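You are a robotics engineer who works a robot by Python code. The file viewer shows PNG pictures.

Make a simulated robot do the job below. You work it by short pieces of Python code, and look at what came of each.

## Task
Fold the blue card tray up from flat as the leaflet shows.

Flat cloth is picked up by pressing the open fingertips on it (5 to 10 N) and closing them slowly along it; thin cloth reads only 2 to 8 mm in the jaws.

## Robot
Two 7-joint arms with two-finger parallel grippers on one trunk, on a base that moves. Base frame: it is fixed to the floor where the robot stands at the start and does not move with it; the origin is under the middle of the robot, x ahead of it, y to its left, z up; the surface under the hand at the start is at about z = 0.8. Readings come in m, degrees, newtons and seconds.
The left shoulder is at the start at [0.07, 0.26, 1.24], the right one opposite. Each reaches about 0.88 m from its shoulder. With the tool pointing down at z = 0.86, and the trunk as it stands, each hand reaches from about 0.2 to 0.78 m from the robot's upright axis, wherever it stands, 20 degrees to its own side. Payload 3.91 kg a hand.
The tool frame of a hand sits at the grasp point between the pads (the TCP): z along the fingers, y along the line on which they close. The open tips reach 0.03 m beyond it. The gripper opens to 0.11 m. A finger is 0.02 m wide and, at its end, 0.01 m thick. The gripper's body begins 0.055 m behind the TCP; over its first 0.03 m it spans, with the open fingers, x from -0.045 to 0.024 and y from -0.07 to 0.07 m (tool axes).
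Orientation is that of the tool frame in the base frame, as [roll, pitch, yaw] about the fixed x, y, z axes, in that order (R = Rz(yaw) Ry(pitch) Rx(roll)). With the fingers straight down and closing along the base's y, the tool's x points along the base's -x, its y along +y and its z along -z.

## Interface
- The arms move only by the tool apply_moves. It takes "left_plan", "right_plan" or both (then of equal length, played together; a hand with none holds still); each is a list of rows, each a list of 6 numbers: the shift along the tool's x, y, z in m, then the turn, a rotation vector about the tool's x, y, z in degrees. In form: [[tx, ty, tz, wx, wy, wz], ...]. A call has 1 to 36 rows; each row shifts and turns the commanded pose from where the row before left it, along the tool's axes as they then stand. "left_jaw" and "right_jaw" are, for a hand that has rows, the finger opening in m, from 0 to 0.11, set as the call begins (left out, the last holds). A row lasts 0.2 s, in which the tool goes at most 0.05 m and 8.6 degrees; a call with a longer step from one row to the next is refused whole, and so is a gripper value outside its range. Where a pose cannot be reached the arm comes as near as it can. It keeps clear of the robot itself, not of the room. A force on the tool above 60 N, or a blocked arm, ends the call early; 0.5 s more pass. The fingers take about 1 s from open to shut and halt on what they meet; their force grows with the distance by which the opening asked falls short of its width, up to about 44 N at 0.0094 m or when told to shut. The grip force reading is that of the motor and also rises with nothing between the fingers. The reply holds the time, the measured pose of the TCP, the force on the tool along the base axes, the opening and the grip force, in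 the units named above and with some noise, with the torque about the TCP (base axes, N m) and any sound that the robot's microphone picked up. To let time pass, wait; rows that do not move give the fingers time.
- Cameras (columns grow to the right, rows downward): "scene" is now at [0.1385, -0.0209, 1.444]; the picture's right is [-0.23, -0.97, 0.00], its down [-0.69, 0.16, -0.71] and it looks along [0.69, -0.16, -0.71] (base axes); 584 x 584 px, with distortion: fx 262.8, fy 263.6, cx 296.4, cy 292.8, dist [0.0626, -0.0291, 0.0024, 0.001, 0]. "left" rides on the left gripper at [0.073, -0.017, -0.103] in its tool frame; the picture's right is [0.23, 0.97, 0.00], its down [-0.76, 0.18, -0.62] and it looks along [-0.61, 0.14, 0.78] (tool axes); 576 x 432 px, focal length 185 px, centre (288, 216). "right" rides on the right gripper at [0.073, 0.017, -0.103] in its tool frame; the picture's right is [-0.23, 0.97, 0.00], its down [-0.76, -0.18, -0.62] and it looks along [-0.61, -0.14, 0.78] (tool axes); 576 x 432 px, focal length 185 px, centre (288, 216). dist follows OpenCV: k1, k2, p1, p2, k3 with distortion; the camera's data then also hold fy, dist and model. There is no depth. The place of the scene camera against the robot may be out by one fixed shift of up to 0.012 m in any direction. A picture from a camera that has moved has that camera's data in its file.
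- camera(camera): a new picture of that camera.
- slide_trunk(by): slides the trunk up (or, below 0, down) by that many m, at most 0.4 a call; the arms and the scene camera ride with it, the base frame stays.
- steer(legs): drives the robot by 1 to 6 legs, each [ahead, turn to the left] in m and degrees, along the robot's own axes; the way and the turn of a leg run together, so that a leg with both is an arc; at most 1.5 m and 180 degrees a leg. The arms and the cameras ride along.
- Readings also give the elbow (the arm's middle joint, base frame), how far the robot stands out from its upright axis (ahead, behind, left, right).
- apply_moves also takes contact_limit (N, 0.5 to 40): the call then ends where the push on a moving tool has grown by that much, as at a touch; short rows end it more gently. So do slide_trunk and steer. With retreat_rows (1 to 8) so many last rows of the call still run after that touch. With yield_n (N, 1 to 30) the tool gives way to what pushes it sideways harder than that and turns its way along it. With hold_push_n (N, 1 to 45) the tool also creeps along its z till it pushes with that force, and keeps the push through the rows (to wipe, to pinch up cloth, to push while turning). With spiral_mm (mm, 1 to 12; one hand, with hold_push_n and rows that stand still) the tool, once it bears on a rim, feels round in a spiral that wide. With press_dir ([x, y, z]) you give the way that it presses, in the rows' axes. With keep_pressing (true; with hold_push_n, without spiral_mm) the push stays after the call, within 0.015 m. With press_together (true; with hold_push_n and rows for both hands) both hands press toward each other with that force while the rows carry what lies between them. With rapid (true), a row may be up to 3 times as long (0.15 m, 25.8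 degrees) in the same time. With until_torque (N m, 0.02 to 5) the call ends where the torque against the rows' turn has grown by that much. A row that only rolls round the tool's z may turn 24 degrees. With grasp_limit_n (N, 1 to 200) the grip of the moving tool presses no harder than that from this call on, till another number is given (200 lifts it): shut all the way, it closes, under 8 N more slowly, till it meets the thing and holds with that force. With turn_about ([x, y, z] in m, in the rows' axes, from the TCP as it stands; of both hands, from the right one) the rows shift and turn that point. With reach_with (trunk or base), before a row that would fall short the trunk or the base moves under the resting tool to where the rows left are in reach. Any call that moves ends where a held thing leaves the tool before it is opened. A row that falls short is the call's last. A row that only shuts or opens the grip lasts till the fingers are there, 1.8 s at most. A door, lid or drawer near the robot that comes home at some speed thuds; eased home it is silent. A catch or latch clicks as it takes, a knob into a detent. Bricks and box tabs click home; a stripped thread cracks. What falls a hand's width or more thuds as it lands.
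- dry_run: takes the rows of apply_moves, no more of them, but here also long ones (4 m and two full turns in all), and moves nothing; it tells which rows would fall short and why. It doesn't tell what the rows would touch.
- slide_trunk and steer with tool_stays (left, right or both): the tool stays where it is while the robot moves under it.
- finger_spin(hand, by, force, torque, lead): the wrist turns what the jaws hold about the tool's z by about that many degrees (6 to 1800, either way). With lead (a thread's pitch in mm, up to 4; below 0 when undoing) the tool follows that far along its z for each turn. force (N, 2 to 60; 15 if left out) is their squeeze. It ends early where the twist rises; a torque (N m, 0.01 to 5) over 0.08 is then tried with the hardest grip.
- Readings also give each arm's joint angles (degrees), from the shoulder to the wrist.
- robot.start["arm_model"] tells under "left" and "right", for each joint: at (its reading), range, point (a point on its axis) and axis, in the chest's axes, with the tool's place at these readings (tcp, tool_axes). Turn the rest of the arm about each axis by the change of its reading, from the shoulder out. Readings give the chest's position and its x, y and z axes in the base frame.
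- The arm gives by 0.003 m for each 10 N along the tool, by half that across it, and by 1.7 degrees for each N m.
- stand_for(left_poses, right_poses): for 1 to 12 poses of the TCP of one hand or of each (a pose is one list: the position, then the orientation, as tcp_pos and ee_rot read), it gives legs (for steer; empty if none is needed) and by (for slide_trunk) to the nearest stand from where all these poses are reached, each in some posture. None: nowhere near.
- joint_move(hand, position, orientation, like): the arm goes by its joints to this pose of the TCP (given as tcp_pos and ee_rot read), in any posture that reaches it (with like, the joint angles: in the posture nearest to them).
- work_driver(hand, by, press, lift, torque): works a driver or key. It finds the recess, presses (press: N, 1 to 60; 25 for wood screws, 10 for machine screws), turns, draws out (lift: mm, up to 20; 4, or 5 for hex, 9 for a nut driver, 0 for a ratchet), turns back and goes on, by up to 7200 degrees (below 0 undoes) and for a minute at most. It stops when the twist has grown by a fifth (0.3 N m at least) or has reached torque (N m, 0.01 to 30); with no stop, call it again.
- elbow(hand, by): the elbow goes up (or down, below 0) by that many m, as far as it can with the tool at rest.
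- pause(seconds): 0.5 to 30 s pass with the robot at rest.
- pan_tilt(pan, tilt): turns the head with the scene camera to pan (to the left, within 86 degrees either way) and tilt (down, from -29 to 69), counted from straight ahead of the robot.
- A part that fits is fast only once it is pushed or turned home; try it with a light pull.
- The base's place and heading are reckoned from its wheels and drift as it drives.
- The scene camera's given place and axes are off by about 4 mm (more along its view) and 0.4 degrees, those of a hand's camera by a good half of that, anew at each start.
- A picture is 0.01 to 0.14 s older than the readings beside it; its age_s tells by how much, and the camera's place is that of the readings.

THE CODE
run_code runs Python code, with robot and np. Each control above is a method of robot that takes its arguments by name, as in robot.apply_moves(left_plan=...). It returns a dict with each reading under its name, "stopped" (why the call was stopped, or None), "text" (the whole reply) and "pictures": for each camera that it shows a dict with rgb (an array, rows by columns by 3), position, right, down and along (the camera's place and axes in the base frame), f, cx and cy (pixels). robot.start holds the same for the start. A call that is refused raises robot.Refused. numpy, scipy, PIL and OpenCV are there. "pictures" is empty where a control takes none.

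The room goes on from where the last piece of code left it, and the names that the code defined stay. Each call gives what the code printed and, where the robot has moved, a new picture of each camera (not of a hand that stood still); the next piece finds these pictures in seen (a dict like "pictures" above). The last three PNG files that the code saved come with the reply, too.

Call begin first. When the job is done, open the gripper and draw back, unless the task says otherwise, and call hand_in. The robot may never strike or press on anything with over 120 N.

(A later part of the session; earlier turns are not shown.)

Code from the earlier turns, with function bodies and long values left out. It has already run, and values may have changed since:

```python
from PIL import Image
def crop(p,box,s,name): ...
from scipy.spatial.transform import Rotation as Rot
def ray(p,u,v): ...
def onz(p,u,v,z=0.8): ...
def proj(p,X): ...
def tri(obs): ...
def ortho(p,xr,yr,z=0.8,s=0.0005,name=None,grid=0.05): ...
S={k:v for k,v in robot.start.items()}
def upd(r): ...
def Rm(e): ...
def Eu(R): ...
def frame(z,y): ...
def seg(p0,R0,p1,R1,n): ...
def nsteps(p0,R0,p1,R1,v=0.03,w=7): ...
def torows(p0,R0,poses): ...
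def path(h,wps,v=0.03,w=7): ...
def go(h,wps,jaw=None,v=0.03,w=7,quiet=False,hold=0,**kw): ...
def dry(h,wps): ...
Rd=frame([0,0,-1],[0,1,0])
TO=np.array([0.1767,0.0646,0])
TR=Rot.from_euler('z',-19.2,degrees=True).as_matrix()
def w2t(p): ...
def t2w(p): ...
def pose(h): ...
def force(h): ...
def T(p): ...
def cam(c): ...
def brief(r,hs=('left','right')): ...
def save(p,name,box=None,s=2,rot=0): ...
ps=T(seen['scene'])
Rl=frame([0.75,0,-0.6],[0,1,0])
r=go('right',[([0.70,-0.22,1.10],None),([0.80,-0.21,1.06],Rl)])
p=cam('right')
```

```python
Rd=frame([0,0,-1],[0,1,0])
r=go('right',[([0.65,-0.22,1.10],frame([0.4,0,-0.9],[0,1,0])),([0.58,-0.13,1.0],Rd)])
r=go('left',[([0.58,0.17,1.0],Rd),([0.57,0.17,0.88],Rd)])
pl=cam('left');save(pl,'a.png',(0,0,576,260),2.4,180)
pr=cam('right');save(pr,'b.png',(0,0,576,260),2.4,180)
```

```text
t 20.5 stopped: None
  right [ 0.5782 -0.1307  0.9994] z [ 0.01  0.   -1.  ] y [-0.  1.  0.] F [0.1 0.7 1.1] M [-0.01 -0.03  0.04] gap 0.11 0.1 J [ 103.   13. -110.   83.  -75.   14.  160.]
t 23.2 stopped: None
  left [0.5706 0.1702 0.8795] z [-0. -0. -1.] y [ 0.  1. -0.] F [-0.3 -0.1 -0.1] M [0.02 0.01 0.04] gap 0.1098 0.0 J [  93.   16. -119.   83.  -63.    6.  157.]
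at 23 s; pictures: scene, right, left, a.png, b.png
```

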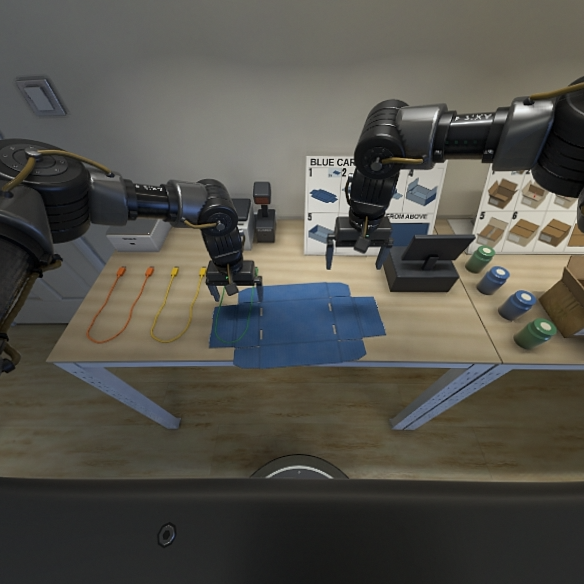

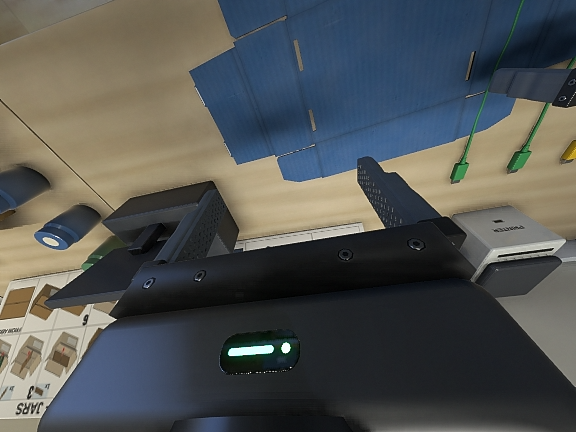

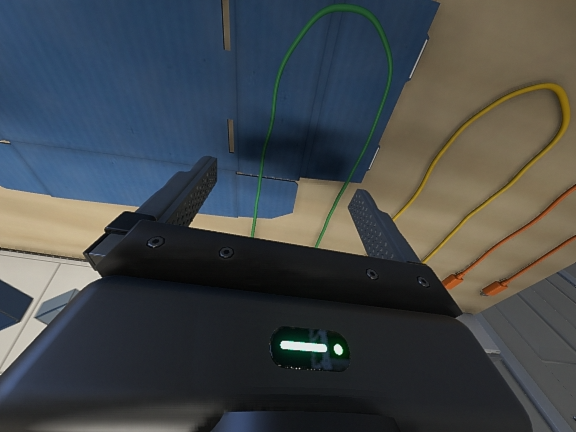

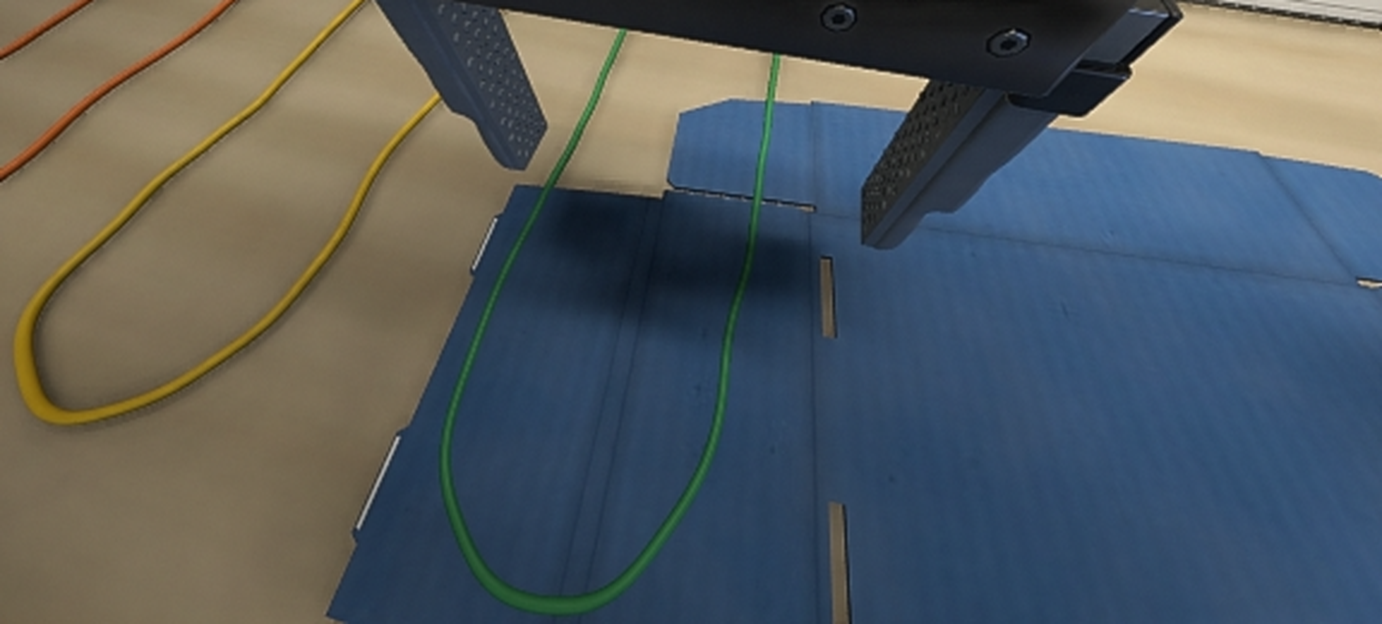

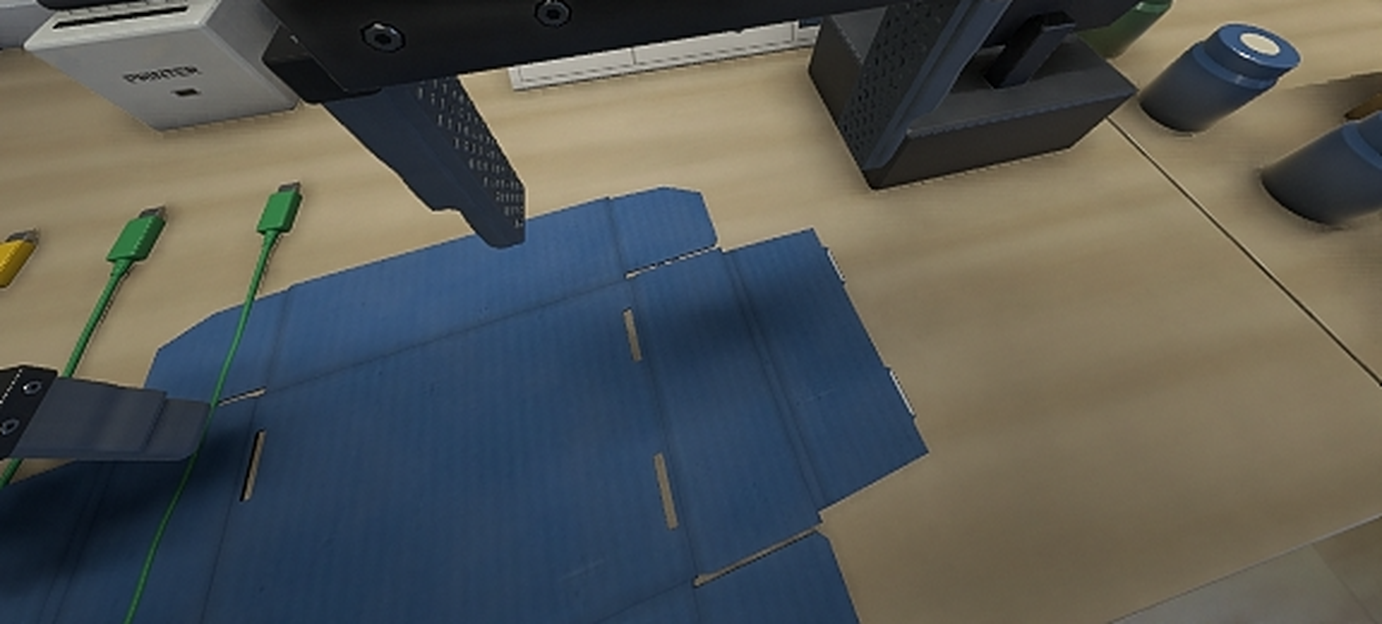

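```python
r=go('left',[([0.50,0.13,0.95],Rd)])
r=go('right',[([0.50,-0.13,0.95],Rd)])
pl=cam('left');pr=cam('right')
ortho(pl,(0.38,0.70),(-0.05,0.27),z=0.802,s=0.0003,name='a.png',grid=0.02)
ortho(pr,(0.38,0.70),(-0.27,0.05),z=0.802,s=0.0003,name='b.png',grid=0.02);
```

```text
t 24.7 stopped: None
  left [0.502  0.1301 0.9501] z [-0. -0. -1.] y [ 0.  1. -0.] F [-0.4 -0.1 -0.6] M [0.   0.02 0.02] gap 0.1098 0.0 J [ 89.  19. -96. 101. -84.  -2. 172.]
t 26.1 stopped: None
  right [ 0.4983 -0.1298  0.9503] z [ 0. -0. -1.] y [-0.  1. -0.] F [0.7 0.  0.3] M [-0.01 -0.    0.  ] gap 0.11 0.1 J [ 91.  19. -97. 102. -84.  -1. 172.]
at 26 s; pictures: scene, right, left, a.png, b.png
```

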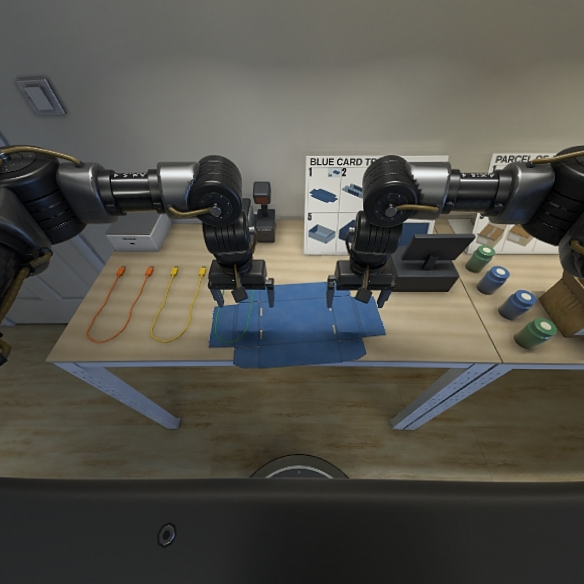

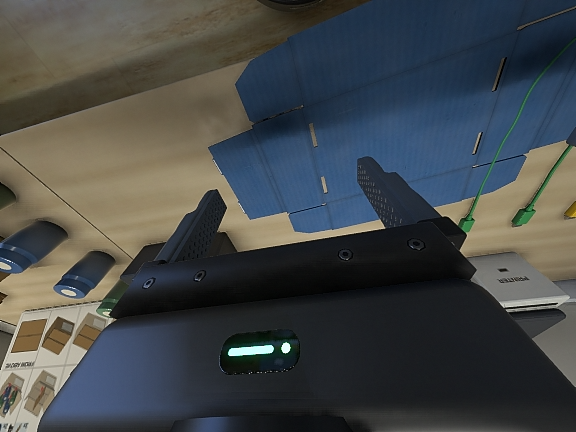

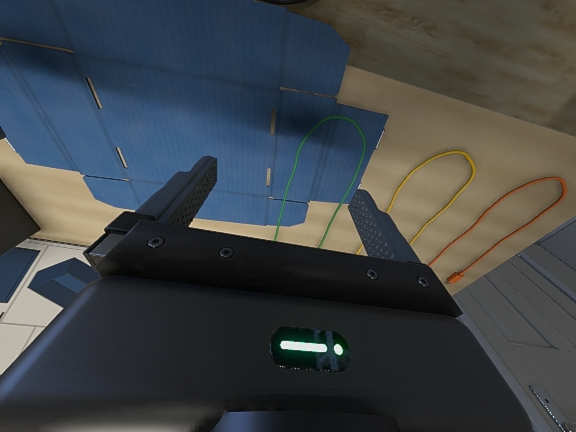

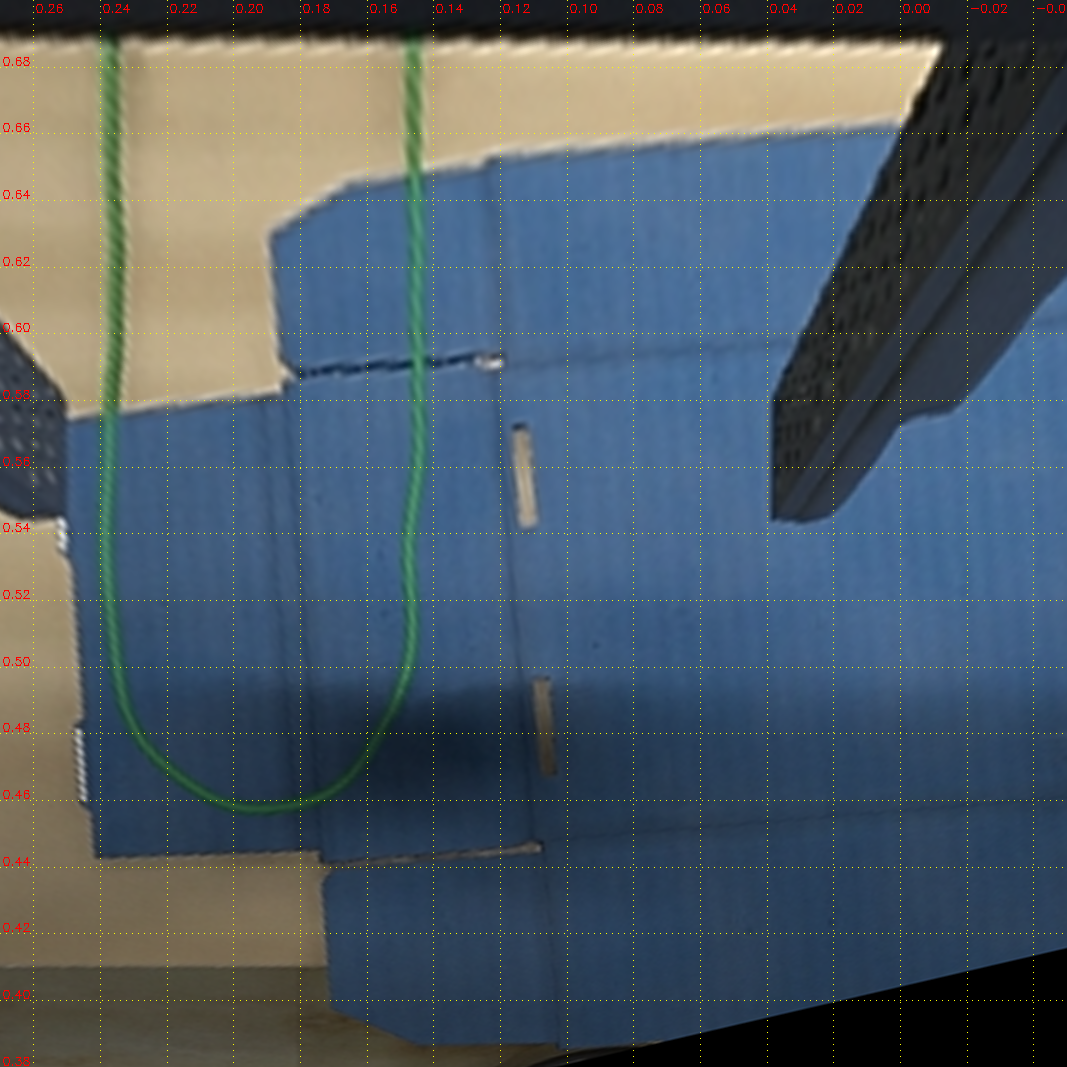

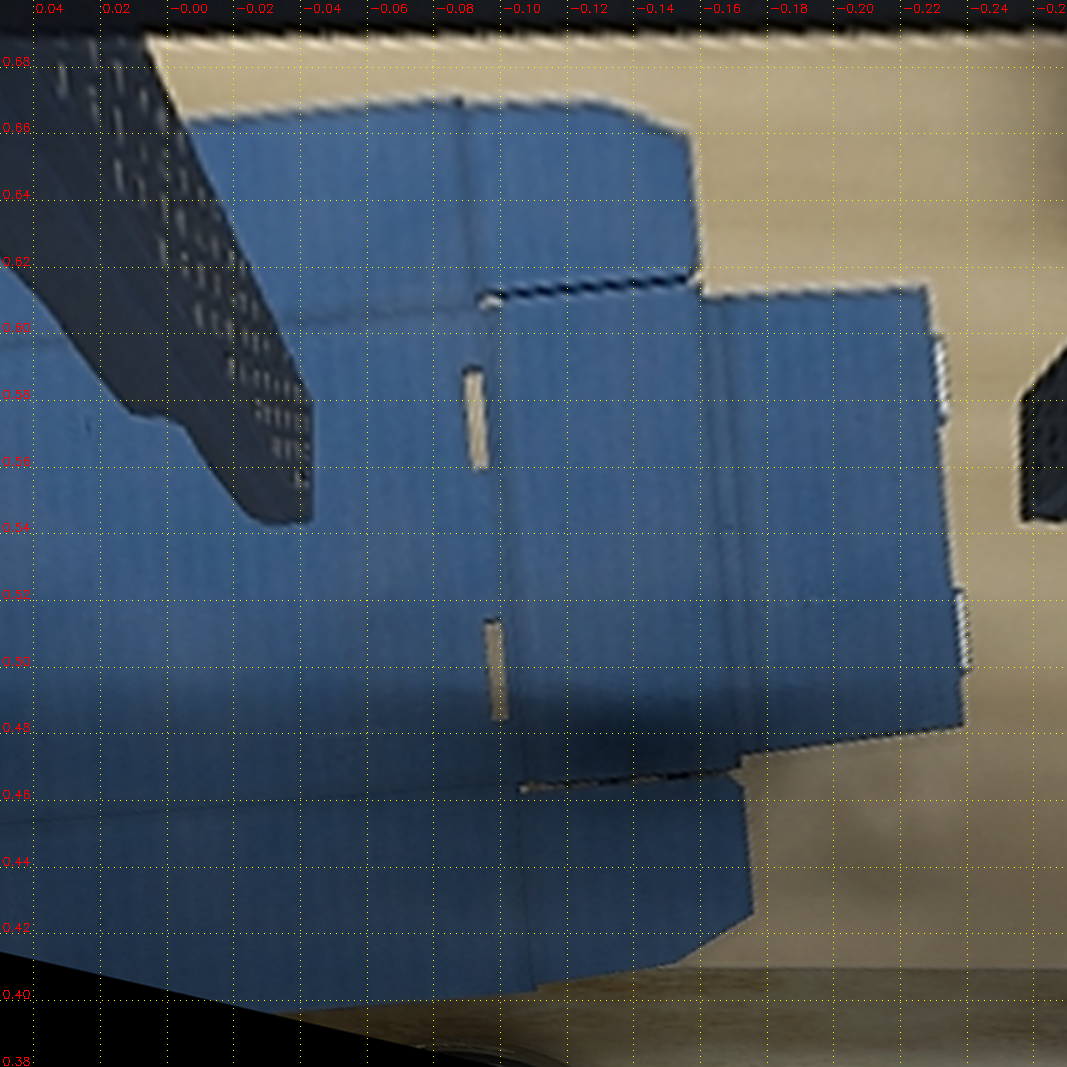

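```python
def Rz(a): return Rot.from_euler('z',a,degrees=True).as_matrix()
def Ry(a): return Rot.from_euler('y',a,degrees=True).as_matrix()
def Rx(a): return Rot.from_euler('x',a,degrees=True).as_matrix()
r=go('left',[([0.55,0.28,1.0],Rd)])
R1=Rz(4.8)@Rd
r=go('right',[([0.5275,0.007,0.90],R1),([0.5275,0.007,0.85],R1)],jaw=0.10,hold=2)
r=go('right',[([0.5275,0.007,0.82],R1)],v=0.002,contact_limit=3)
print(r['text'])
```

```text
t 27.9 stopped: None
  left [0.5508 0.276  1.0005] z [-0.    0.01 -1.  ] y [-0.01  1.    0.01] F [0.3 0.5 0.1] M [0.01 0.03 0.02] gap 0.1098 0.1 J [ 107.   33. -115.   97.  -73.   12.  153.]
t 29.9 stopped: None
  right [0.5291 0.0061 0.8486] z [ 0. -0. -1.] y [-0.08  1.   -0.  ] F [ 0.2 -0.  -0.1] M [0.   0.02 0.01] gap 0.1002 0.1 J [  87.   -6. -113.   72.  -68.    4.  164.]
t 32.6 stopped: stopped in row 11 (right hand): the force on the tool changed by as much as was asked; the commanded pose now lies on the row's line, as far along as the tool got
  right [0.526  0.0083 0.8329] z [ 0. -0. -1.] y [-0.08  1.   -0.  ] F [ 0.5 -0.5  0. ] M [ 0.04 -0.01 -0.01] gap 0.1002 0.0 J [  86.   -6. -114.   70.  -67.    4.  163.]
time: 32.6
left_tcp_pos: [0.7873, 0.1445, 1.0003]
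left_ee_rot: [179.5, 0.0, 161.1]
left_contact_force: [-0.7, -0.3, -0.2]
left_moment: [-0.02, 0.03, 0.02]
left_finger_gap: 0.1098
left_grasp_force: 0.0
left_joint angles: [108.9, 32.9, -116.2, 97.6, -72.9, 13.4, 153.5]
left_elbow: [0.6955, 0.3532, 1.3285]
right_tcp_pos: [0.6762, -0.1006, 0.8329]
right_ee_rot: [-180.0, 0.0, 165.6]
right_contact_force: [0.3, -0.6, 0.0]
right_moment: [0.04, -0.02, -0.01]
right_finger_gap: 0.1002
right_grasp_force: 0.0
right_joint angles: [85.5, -6.2, -113.5, 70.1, -66.8, 3.5, 163.0]
right_elbow: [0.5297, -0.2622, 1.1912]
right joints allow a turn about the tool's z of: [20.0, -350.0]
trunk travel left (down, up): [-0.742, 0.198]
robot x, y, heading: [0.1767, 0.0646, -19.4]
stands out: [0.599, 0.284, 0.522, 0.323]
chest position: [0.1795, 0.0645, 1.2316]
chest axes: [[0.9436, -0.3311, -0.0001], [0.3311, 0.9436, -0.0002], [0.0002, 0.0001, 1.0]]
head pan, tilt: [0.0, 51.9]
stopped in row 11 (right hand): the force on the tool changed by as much as was asked; the commanded pose now lies on the row's line, as far along as the tool got
at 33 s; pictures: scene, right, left
```

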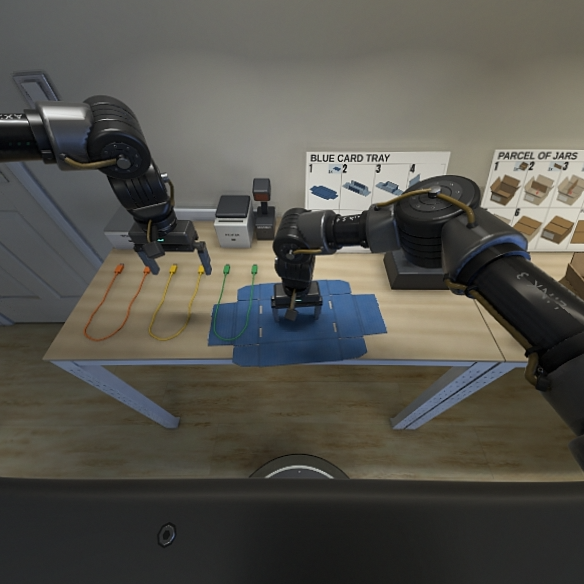

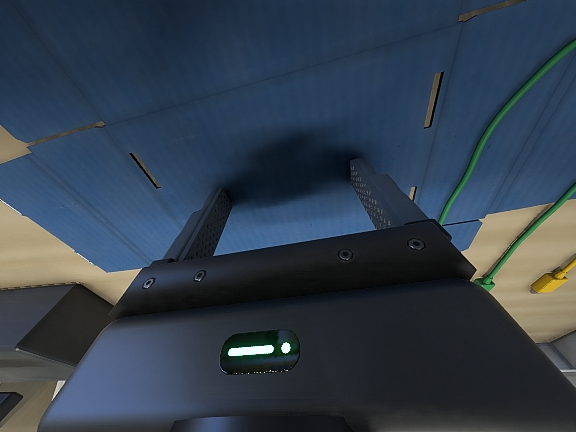

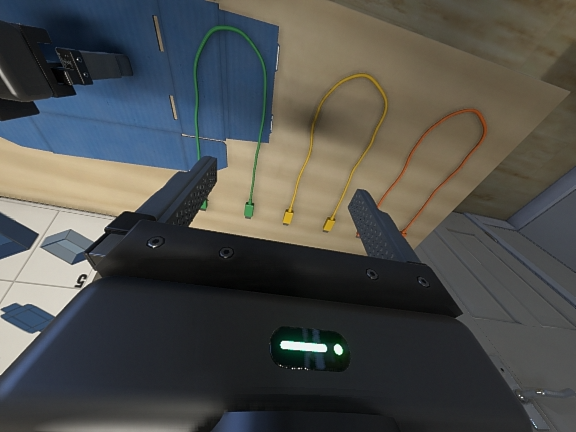

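```python
cab0=cam('left')
r=go('right',[(pose('right')[0],None)],hold=4,hold_push_n=6)
p,R=pose('right')
r=go('right',[(p+[-0.005,-0.03,0],None)],v=0.005,hold_push_n=6)
pl=cam('left')
a=ortho(cab0,(0.38,0.78),(0.0,0.3),z=0.802,s=0.0005,grid=0.02);b=ortho(pl,(0.38,0.78),(0.0,0.3),z=0.802,s=0.0005,grid=0.02)
Image.fromarray(np.hstack([a,b])).save('a.png')
```

```text
t 33.8 stopped: None
  right [0.5266 0.0082 0.8322] z [ 0. -0. -1.] y [-0.08  1.   -0.  ] F [-1.  -1.3  5.8] M [0. 0. 0.] gap 0.1002 0.2 J [  86.   -6. -114.   70.  -67.    4.  163.]
t 35.7 stopped: None
  right [ 0.5219 -0.0211  0.8333] z [ 0.  0. -1.] y [-0.08  1.   -0.  ] F [1.4 2.2 7. ] M [ 0.02 -0.   -0.04] gap 0.1002 0.1 J [  86.   -1. -113.   76.  -67.    1.  164.]
at 36 s; pictures: scene, right, a.png
```

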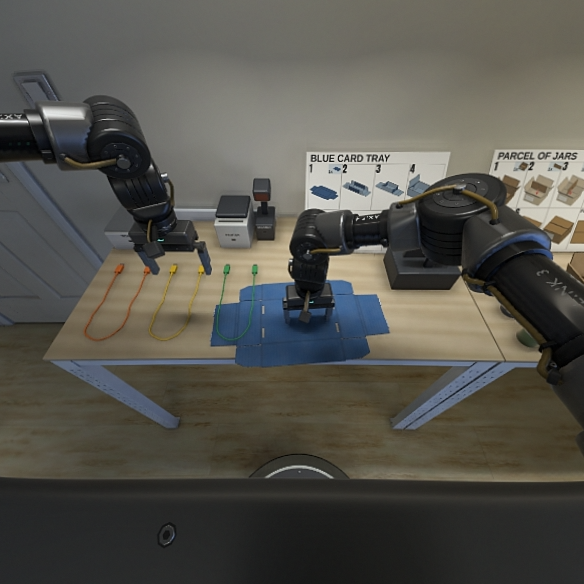

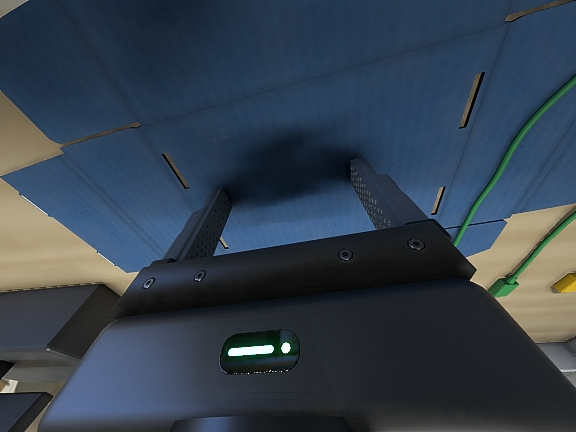

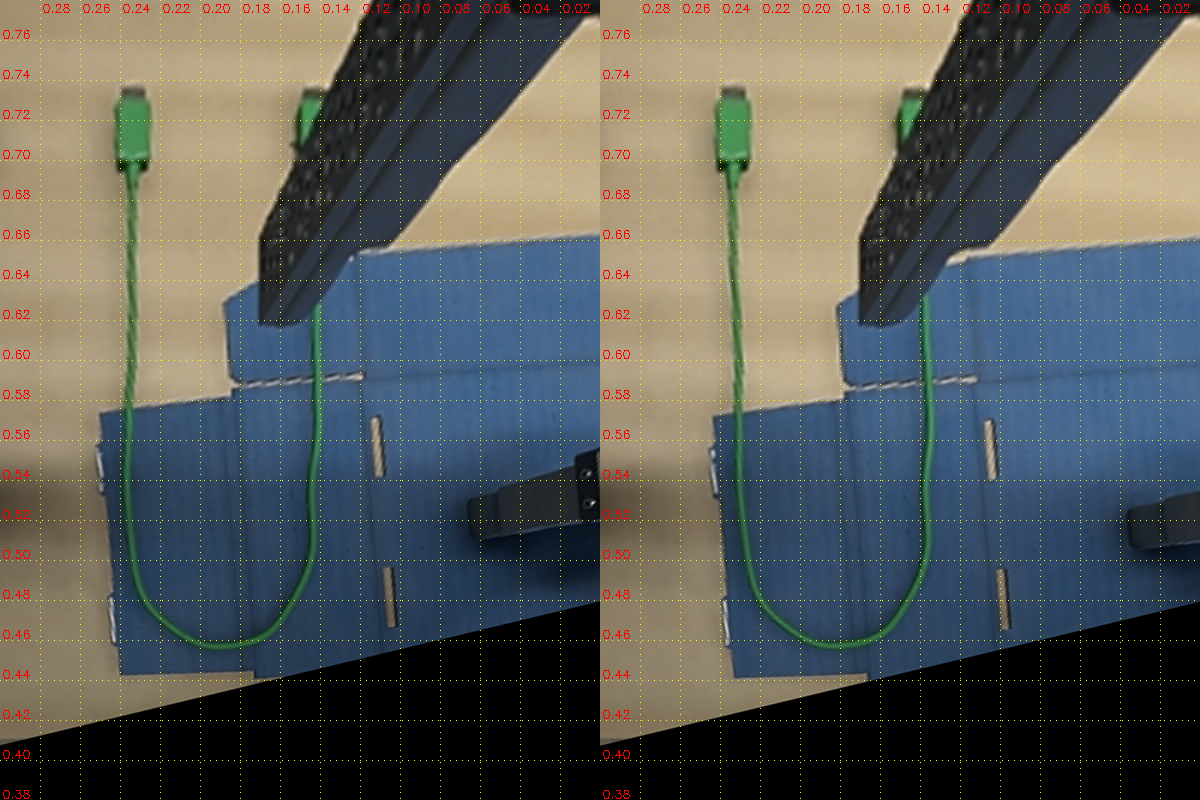

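```python
p,R=pose('right')
r=go('right',[(p+[0,0,0.06],None)])
from scipy.optimize import least_squares
AM=robot.start['arm_model']
def fk(h,q,full=False):
    m=AM[h];Rt=np.eye(3);tt=np.zeros(3);pts=[]
    for i in range(7):
        a=np.array(m['axis'][i]);a=a/np.linalg.norm(a);c=np.array(m['point'][i])
        pts.append(Rt@c+tt)
        Ri=Rot.from_rotvec(a*np.radians(q[i]-m['at'][i])).as_matrix()
        tt=tt+Rt@(c-Ri@c);Rt=Rt@Ri
    p=Rt@np.array(m['tcp'])+tt;R=Rt@np.array(m['tool_axes']).T
    return (p,R,pts) if full else (p,R)
def chest():
    return w2t(S['chest position']),TR.T@np.array(S['chest axes']).T
for h in('left','right'):
    c,C=chest();p,R=fk(h,S[h+'_joint angles']);print(C@p+c,pose(h)[0],np.degrees(Rot.from_matrix((C@R).T@pose(h)[1]).magnitude()))
def ik(h,p,R,q0=None,c=None,wc=0.002):
    c0,C=chest()
    if c is None:c=c0
    pc=C.T@(np.array(p)-c);Rc=C.T@R
    rg=np.array(AM[h]['range']);mid=rg.mean(1);hw=(rg[:,1]-rg[:,0])/2
    if q0 is None:q0=S[h+'_joint angles']
    q0=np.clip(q0,rg[:,0]+.1,rg[:,1]-.1)
    def f(q):
        a,A=fk(h,q)
        return np.r_[(a-pc)*10,Rot.from_matrix(Rc.T@A).as_rotvec()*2,wc*10*((q-mid)/hw)**3]
    s=least_squares(f,q0,bounds=(rg[:,0],rg[:,1]),x_scale=50)
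    a,A,pts=fk(h,s.x,True)
    return s.x,np.linalg.norm(a-pc),np.degrees(Rot.from_matrix(Rc.T@A).magnitude()),C@pts[3]+c
for c in ([0,0,1.23],[-0.1,0,1.23],[-0.15,0,1.1]):
  for z,y in (([0.7,0,-0.7],[0,1,0]),([0.7,0,-0.7],[0,-1,0]),([0.87,0,-0.5],[0,1,0]),([0.87,0,-0.5],[0,-1,0]),([0.6,-0.5,-0.6],[0.6,0.8,0])):
    best=[]
    for q0 in ([90,20,-100,100,-60,0,150],[40,30,-40,100,-20,0,0],[40,30,-40,100,-20,0,-150]):
        q,e,a,el=ik('left',[0.38,0.09,0.81],frame(z,y),q0,np.array(c))
        best.append((e+a/100+np.max(np.abs((q-np.mean(AM['left']['range'],1))/np.diff(AM['left']['range'],axis=1)[:,0]))*0.01,q.round(),round(e,3),round(a,1),el.round(2)))
    print(c,z,y,*min(best,key=lambda t:t[0])[1:])
```

```text
t 36.4 stopped: None
  right [ 0.5223 -0.0223  0.8905] z [ 0.  0. -1.] y [-0.08  1.   -0.  ] F [-0.4 -0.4 -0.7] M [-0.01  0.02  0.  ] gap 0.1002 0.0 J [  91.    0. -108.   81.  -72.    4.  166.]
[0.5495 0.2755 1.0021] [0.5489 0.2759 1.001 ] 0.13786606839983542
[ 0.5228 -0.0232  0.8911] [ 0.5223 -0.0223  0.8905] 0.23128274002874372
[0, 0, 1.23] [0.7, 0, -0.7] [0, 1, 0] [  37.   25.  -88.  125.  -34. -103.  121.] 0.0 0.0 [0.29 0.39 0.95]
[0, 0, 1.23] [0.7, 0, -0.7] [0, -1, 0] [  35.   24.  -85.  125.  -38. -103.  -58.] 0.0 0.0 [0.28 0.39 0.94]
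[0, 0, 1.23] [0.87, 0, -0.5] [0, 1, 0] [-18.  -1. -47. 120.  57. -30. -27.] 0.0 0.0 [-0.03  0.23  0.86]
[0, 0, 1.23] [0.87, 0, -0.5] [0, -1, 0] [  47.   18. -108.  121.  -46. -114.  -29.] 0.0 0.0 [0.34 0.35 0.97]
[0, 0, 1.23] [0.6, -0.5, -0.6] [0.6, 0.8, 0] [  6.  36. -57. 127.   3. -51.  31.] 0.0 0.0 [0.12 0.46 0.91]
[-0.1, 0, 1.23] [0.7, 0, -0.7] [0, 1, 0] [ 45.  26. -89. 114.  -9. -88.  98.] 0.0 0.0 [0.22 0.4  0.98]
[-0.1, 0, 1.23] [0.7, 0, -0.7] [0, -1, 0] [ 42.  25. -79. 113. -33. -88. -66.] 0.0 0.0 [0.21 0.39 0.97]
[-0.1, 0, 1.23] [0.87, 0, -0.5] [0, 1, 0] [ -2.   0. -46. 109.  56. -40. -18.] 0.0 0.0 [-0.02  0.24  0.85]
[-0.1, 0, 1.23] [0.87, 0, -0.5] [0, -1, 0] [  61.   16. -112.  110.  -47.  -97.  -23.] 0.0 0.0 [0.29 0.34 1.04]
[-0.1, 0, 1.23] [0.6, -0.5, -0.6] [0.6, 0.8, 0] [ 17.  32. -50. 114. -20. -45.  48.] 0.0 0.0 [0.09 0.44 0.92]
[-0.15, 0, 1.1] [0.7, 0, -0.7] [0, 1, 0] [  36.   18.  -59.  121.    9. -100.   52.] 0.0 0.0 [0.15 0.35 0.81]
[-0.15, 0, 1.1] [0.7, 0, -0.7] [0, -1, 0] [  28.   12.  -43.  121.  -15. -101. -121.] 0.0 0.0 [0.12 0.32 0.78]
[-0.15, 0, 1.1] [0.87, 0, -0.5] [0, 1, 0] [ 54.  26. -81. 122. -23. -96. 105.] 0.0 0.0 [0.21 0.4  0.9 ]
[-0.15, 0, 1.1] [0.87, 0, -0.5] [0, -1, 0] [ 51.  25. -75. 122. -31. -96. -72.] 0.0 0.0 [0.2  0.39 0.88]
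[-0.15, 0, 1.1] [0.6, -0.5, -0.6] [0.6, 0.8, 0] [ 55.  38. -69. 121. -42. -46.  95.] 0.0 0.0 [0.18 0.47 0.93]
at 36 s; pictures: scene, right
```

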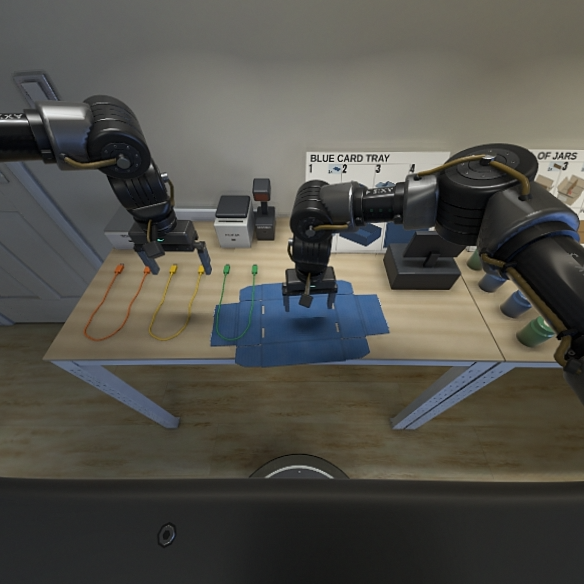

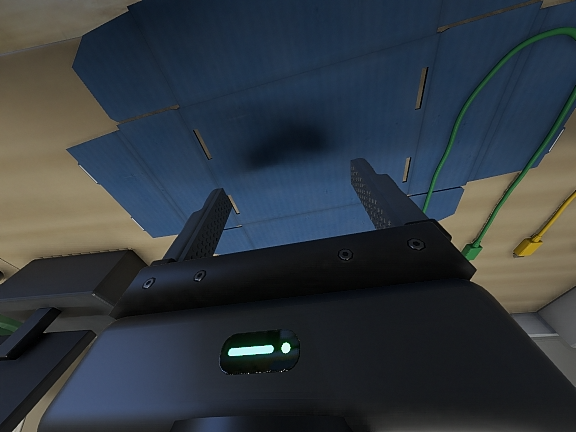

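```python
def tcp(tip,R): return np.array(tip,float)-0.03*R[:,2]
def tip(h): p,R=pose(h);return p+0.03*R[:,2]
def meanF(h,t=1.0):
    r=upd(robot.pause(seconds=t));return force(h)
Rt=frame([-0.35,0,-0.94],[0,1,0])
Rt=frame([0.35,0,-0.94],[0,1,0])
dry('right',[(tcp([0.53,-0.02,0.86],Rt),Rt),(tcp([0.53,-0.02,0.80],Rt),Rt)])
r=go('right',[(tcp([0.535,-0.02,0.83],Rt),Rt)],hold=2)
r=go('right',[(tcp([0.535,-0.02,0.795],Rt),Rt)],v=0.002,contact_limit=3)
print(tip('right'))
```

```text
right hand would fall short: row 1, 2 (row 1: joint 5, 7 at its end (1 is at the shoulder); short by 0.004 m and 8.0 degrees; another posture of the arm reaches the last pose; with reach_with the robot looks for a place from which the rows are in reach)
t 37.5 stopped: None
  right [ 0.5256 -0.0196  0.863 ] z [ 0.29  0.01 -0.96] y [-0.02  1.    0.  ] F [-0.2  0.3 -0.5] M [-0.   -0.02 -0.01] gap 0.1002 0.0 J [ 77.   4. -93.  89. -84. -30. 173.]
  ! right hand out of reach, approached as far as the arm can: row 3 (row 3: joint 5, 7 at its end (1 is at the shoulder); short by 0.005 m and 4.0 degrees)
t 41.3 stopped: stopped in row 16 (right hand): the force on the tool changed by as much as was asked; the commanded pose now lies on the row's line, as far along as the tool got
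  right [ 0.5261 -0.0196  0.8345] z [ 0.33  0.   -0.94] y [-0.01  1.    0.  ] F [-0.9  0.   1.2] M [ 0.04 -0.04  0.03] gap 0.1002 0.1 J [ 74.   4. -95.  88. -81. -35. 172.]
[ 0.536  -0.0195  0.8062]
at 41 s; pictures: scene, right
```

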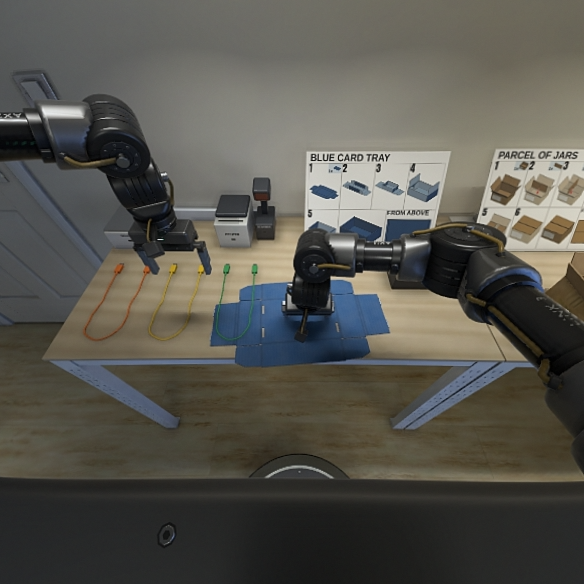

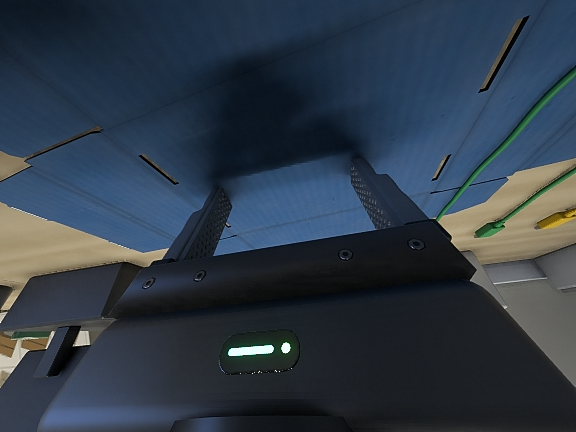

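```python
cab1=cam('left')
def dirT(h,d): return [float(x) for x in pose(h)[1].T@np.array(d,float)]
r=go('right',[(pose('right')[0],None)],hold=4,hold_push_n=10,press_dir=dirT('right',[0,0,-1]))
p,R=pose('right')
r=go('right',[(p+[0,0.012,0],None)],v=0.002,hold_push_n=10,press_dir=dirT('right',[0,0,-1]))
print(meanF('right'))
pl=cam('left')
a=ortho(cab1,(0.38,0.78),(0.0,0.3),z=0.802,s=0.0005,grid=0.02);b=ortho(pl,(0.38,0.78),(0.0,0.3),z=0.802,s=0.0005,grid=0.02)
Image.fromarray(np.hstack([a,b])).save('a.png')
```

```text
t 42.5 stopped: None
  right [ 0.5259 -0.0196  0.8342] z [ 0.33  0.   -0.94] y [-0.01  1.    0.  ] F [-0.   0.4  9. ] M [-0.07  0.02 -0.02] gap 0.1002 0.2 J [ 74.   4. -95.  87. -80. -35. 172.]
t 44.1 stopped: None
  right [ 0.5254 -0.0091  0.8346] z [ 0.33  0.   -0.94] y [-0.01  1.    0.  ] F [ 0.5 -3.1  9.7] M [-0.06 -0.   -0.01] gap 0.1001 0.1 J [ 74.   2. -95.  86. -81. -35. 172.]
[-0.6188 -3.3922  9.8   ]
at 45 s; pictures: scene, right, a.png
```

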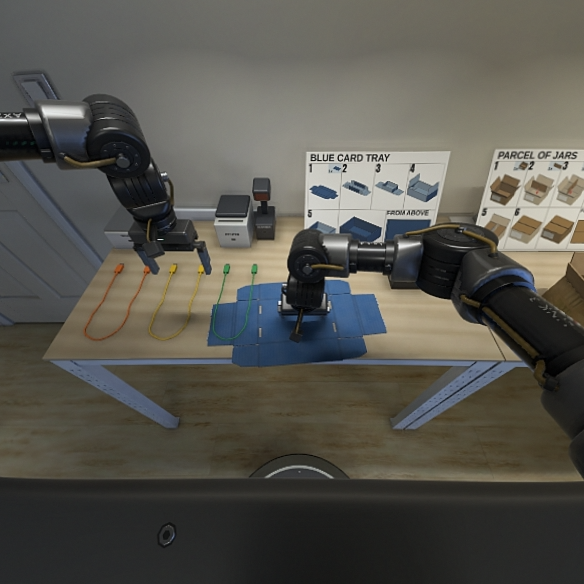

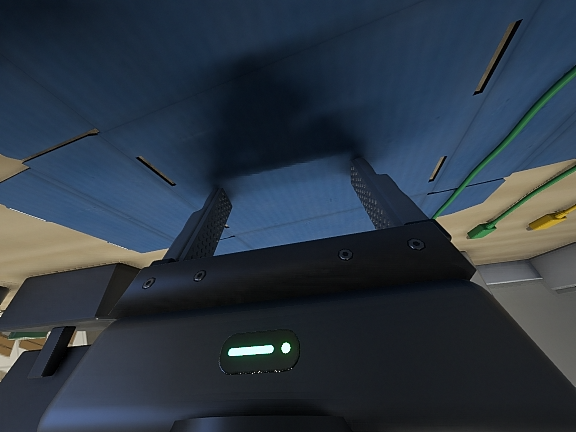

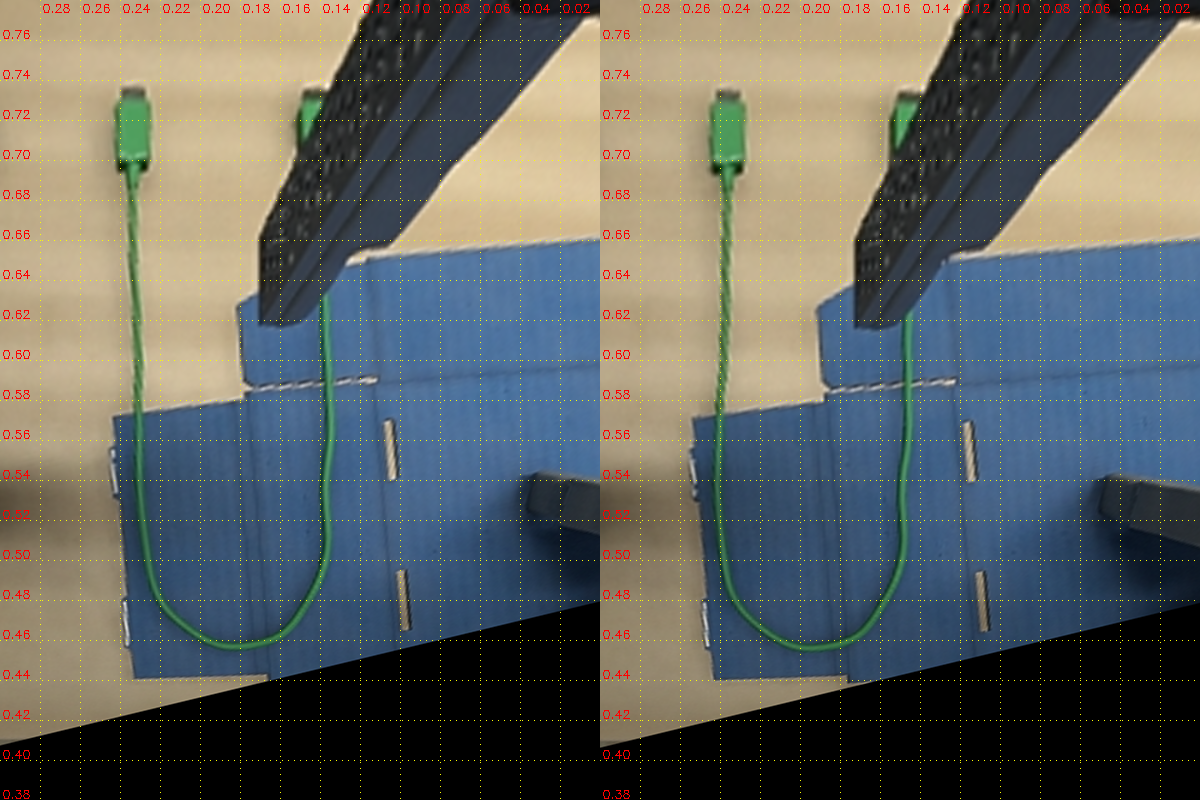

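```python
RL90=frame([0,0,-1],[1,0,0])
print(RL90[:,0])
dry('left',[(np.array([0.457,0.22,0.95]),Rz(-45)@Rd),(np.array([0.457,0.197,0.90]),RL90),(np.array([0.457,0.197,0.833]),RL90)])
r=go('left',[([0.457,0.197,0.90],RL90),([0.457,0.197,0.855],RL90)],jaw=0.03,hold=2)
pl=cam('left');ortho(pl,(0.40,0.52),(0.12,0.28),z=0.804,s=0.0002,grid=0.01,name='a.png');
```

```text
[-0.  1.  0.]
every row is in reach
t 48.7 stopped: None
  left [0.4579 0.1979 0.856 ] z [-0.  0. -1.] y [1. 0. 0.] F [-0.3  0.3 -0.2] M [ 0.01 -0.02 -0.06] gap 0.03 0.0 J [  95.   24. -124.  111.  -58.   -7.   84.]
at 49 s; pictures: scene, left, a.png
```

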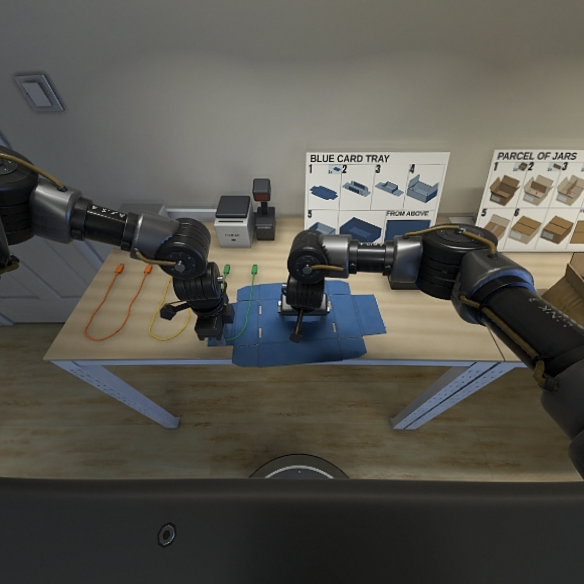

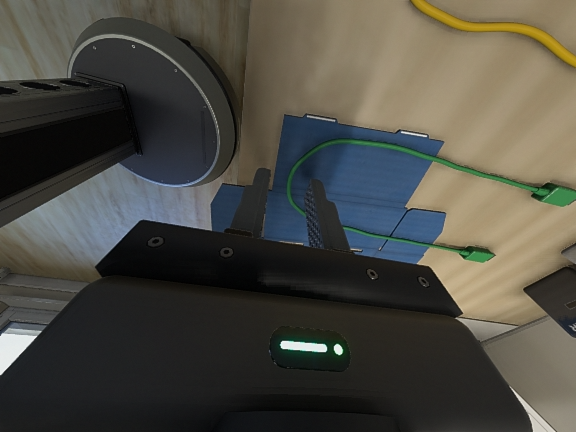

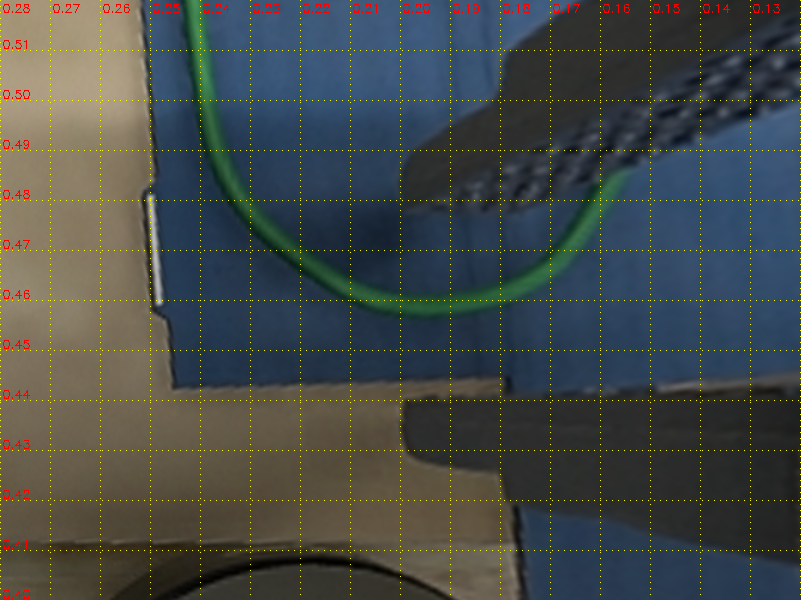

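```python
r=go('left',[([0.4595,0.194,0.845],RL90)],jaw=0.018,hold=3)
r=go('left',[([0.4595,0.194,0.825],RL90)],v=0.0015,contact_limit=2.5)
p,R=pose('left')
r=go('left',[(p+[0,0,0.0003],None)],jaw=0.0,hold=8,grasp_limit_n=8)
r=go('left',[(p+[0.003,0,0.04],None)],v=0.008)
save(cam('scene'),'a.png',(150,240,400,390),5)
```

```text
t 49.8 stopped: None
  left [0.4586 0.1932 0.8438] z [-0.  0. -1.] y [1. 0. 0.] F [-0.8  0.6 -0.7] M [-0.01 -0.01  0.  ] gap 0.0182 0.0 J [  94.   24. -124.  110.  -58.   -7.   83.]
t 52.4 stopped: stopped in row 11 (left hand): the force on the tool changed by as much as was asked; the commanded pose now lies on the row's line, as far along as the tool got
  left [0.4591 0.1941 0.8326] z [-0.   -0.01 -1.  ] y [ 1.   -0.01 -0.  ] F [ 0.  -0.7  0.5] M [0.01 0.01 0.03] gap 0.0182 0.1 J [  92.   24. -124.  109.  -57.   -8.   82.]
t 55.2 stopped: None
  left [0.4594 0.1942 0.8326] z [-0.   -0.01 -1.  ] y [ 1.   -0.01 -0.  ] F [ 0.6 -0.1 -0.2] M [0.02 0.01 0.  ] gap 0.0031 16.1 J [  92.   24. -124.  109.  -57.   -8.   81.]
t 56.7 stopped: None
  left [0.4611 0.1951 0.8727] z [-0.   -0.01 -1.  ] y [ 1.   -0.01 -0.  ] F [-0.3 -0.5  0.7] M [ 0.02 -0.02 -0.02] gap 0.0031 16.2 J [  97.   25. -123.  112.  -59.   -5.   84.]
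at 57 s; pictures: scene, left, a.png
```

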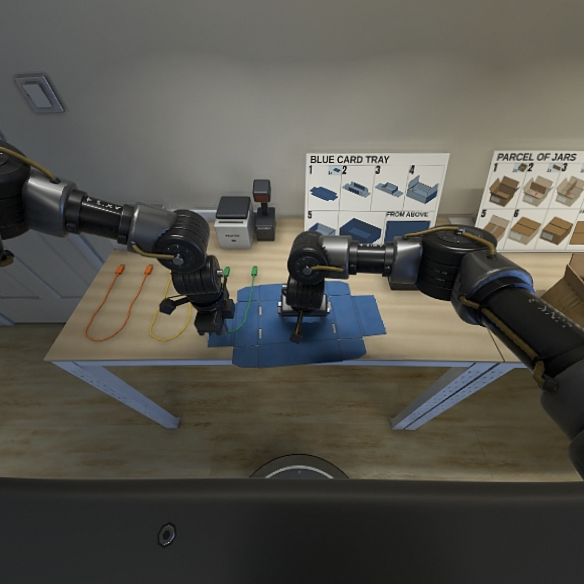

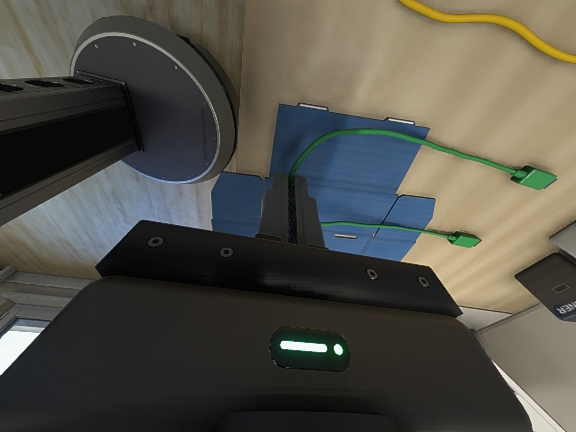

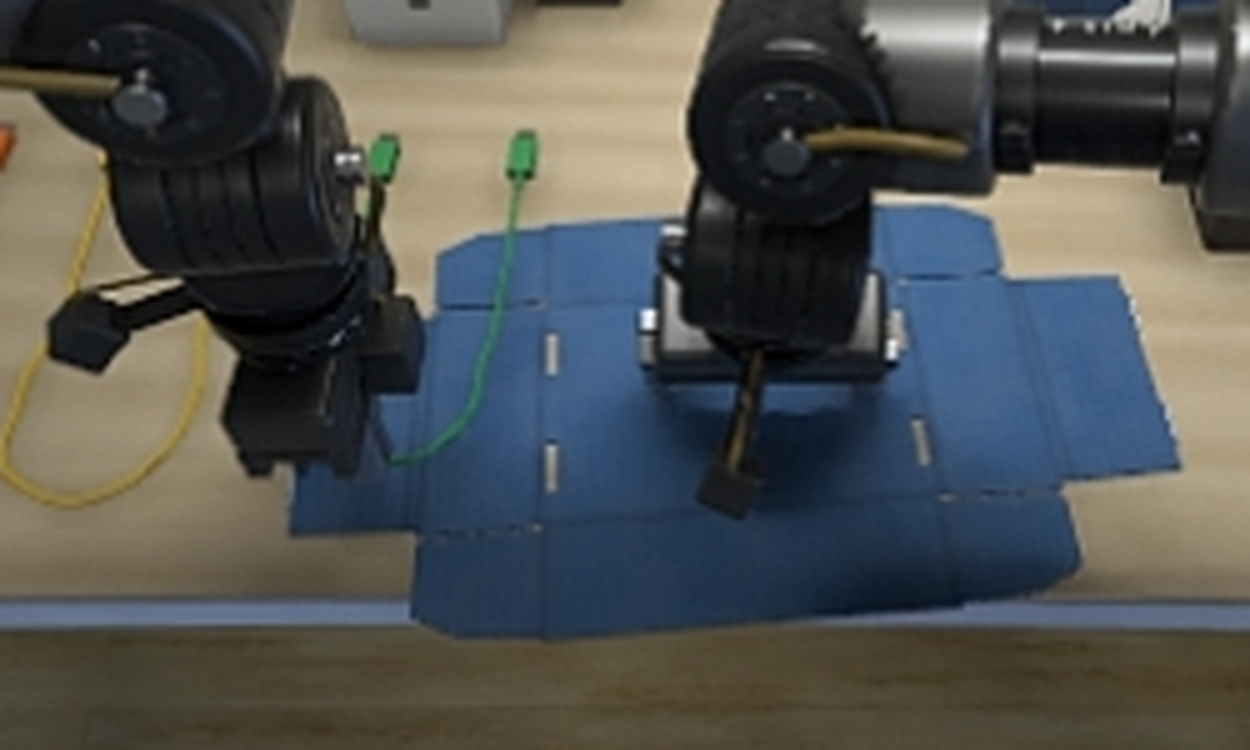

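```python
p,R=pose('right')
r=go('right',[(p+[0,0,0.04],None)])
RH=frame([0,0.33,-0.94],[-1,0,0])
R1=Rz(4.8)@RH
r=go('right',[(tcp([0.526,0.0,0.84],Rz(45)@Rd),Rz(45)@Rd),(tcp([0.526,0.005,0.825],R1),R1)],jaw=0.09,hold=2)
r=go('right',[(tcp([0.526,0.005,0.795],R1),R1)],v=0.002,contact_limit=3)
print(tip('right'))
r=go('right',[(pose('right')[0],None)],hold=4,hold_push_n=10,press_dir=dirT('right',[0,0,-1]))
t=tip('right')
r=go('right',[(tcp(t+[-0.02,-0.05,0],RH),RH)],v=0.004,hold_push_n=10,press_dir=dirT('right',[0,0,-1]))
ortho(cam('scene'),(0.35,0.8),(-0.45,0.35),name='a.png',s=0.0007);
```

```text
t 57.5 stopped: None
  right [ 0.5287 -0.0084  0.8537] z [ 0.33  0.   -0.94] y [-0.  1.  0.] F [-0.1 -0.6  0.1] M [ 0.03 -0.01 -0.01] gap 0.1002 0.1 J [ 74.   2. -92.  87. -84. -34. 173.]
  ! right hand out of reach, approached as far as the arm can: row 2 (row 2: joint 5, 7 at its end (1 is at the shoulder); short by 0.021 m and 0.0 degrees)
t 60.9 stopped: None
  right [ 0.5242 -0.0063  0.8527] z [-0.03  0.33 -0.94] y [-1.   -0.09  0.  ] F [ 0.4  0.4 -0.4] M [-0.02  0.02  0.  ] gap 0.09 0.0 J [  88.    9. -115.   86.  -46.    6.   73.]
t 63.6 stopped: stopped in row 11 (right hand): the force on the tool changed by as much as was asked; the commanded pose now lies on the row's line, as far along as the tool got
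  right [ 0.5272 -0.005   0.8347] z [-0.03  0.33 -0.94] y [-1.   -0.09  0.  ] F [-0.2 -0.5  1.1] M [0.01 0.03 0.02] gap 0.09 0.2 J [  86.    8. -115.   83.  -45.    5.   71.]
[0.5263 0.0049 0.8064]
t 64.8 stopped: None
  right [ 0.5271 -0.005   0.8344] z [-0.03  0.33 -0.94] y [-1.   -0.09  0.  ] F [-1.6 -1.2  9.8] M [-0.04  0.07 -0.02] gap 0.09 0.2 J [  86.    8. -115.   83.  -45.    5.   71.]
t 68.0 stopped: None
  right [ 0.5072 -0.0522  0.8346] z [-0.    0.34 -0.94] y [-1.   -0.01  0.  ] F [0.8 3.  9.5] M [0.11 0.03 0.  ] gap 0.0899 0.1 J [  85.   17. -114.   93.  -45.   -1.   75.]
at 68 s; pictures: scene, right, a.png
```

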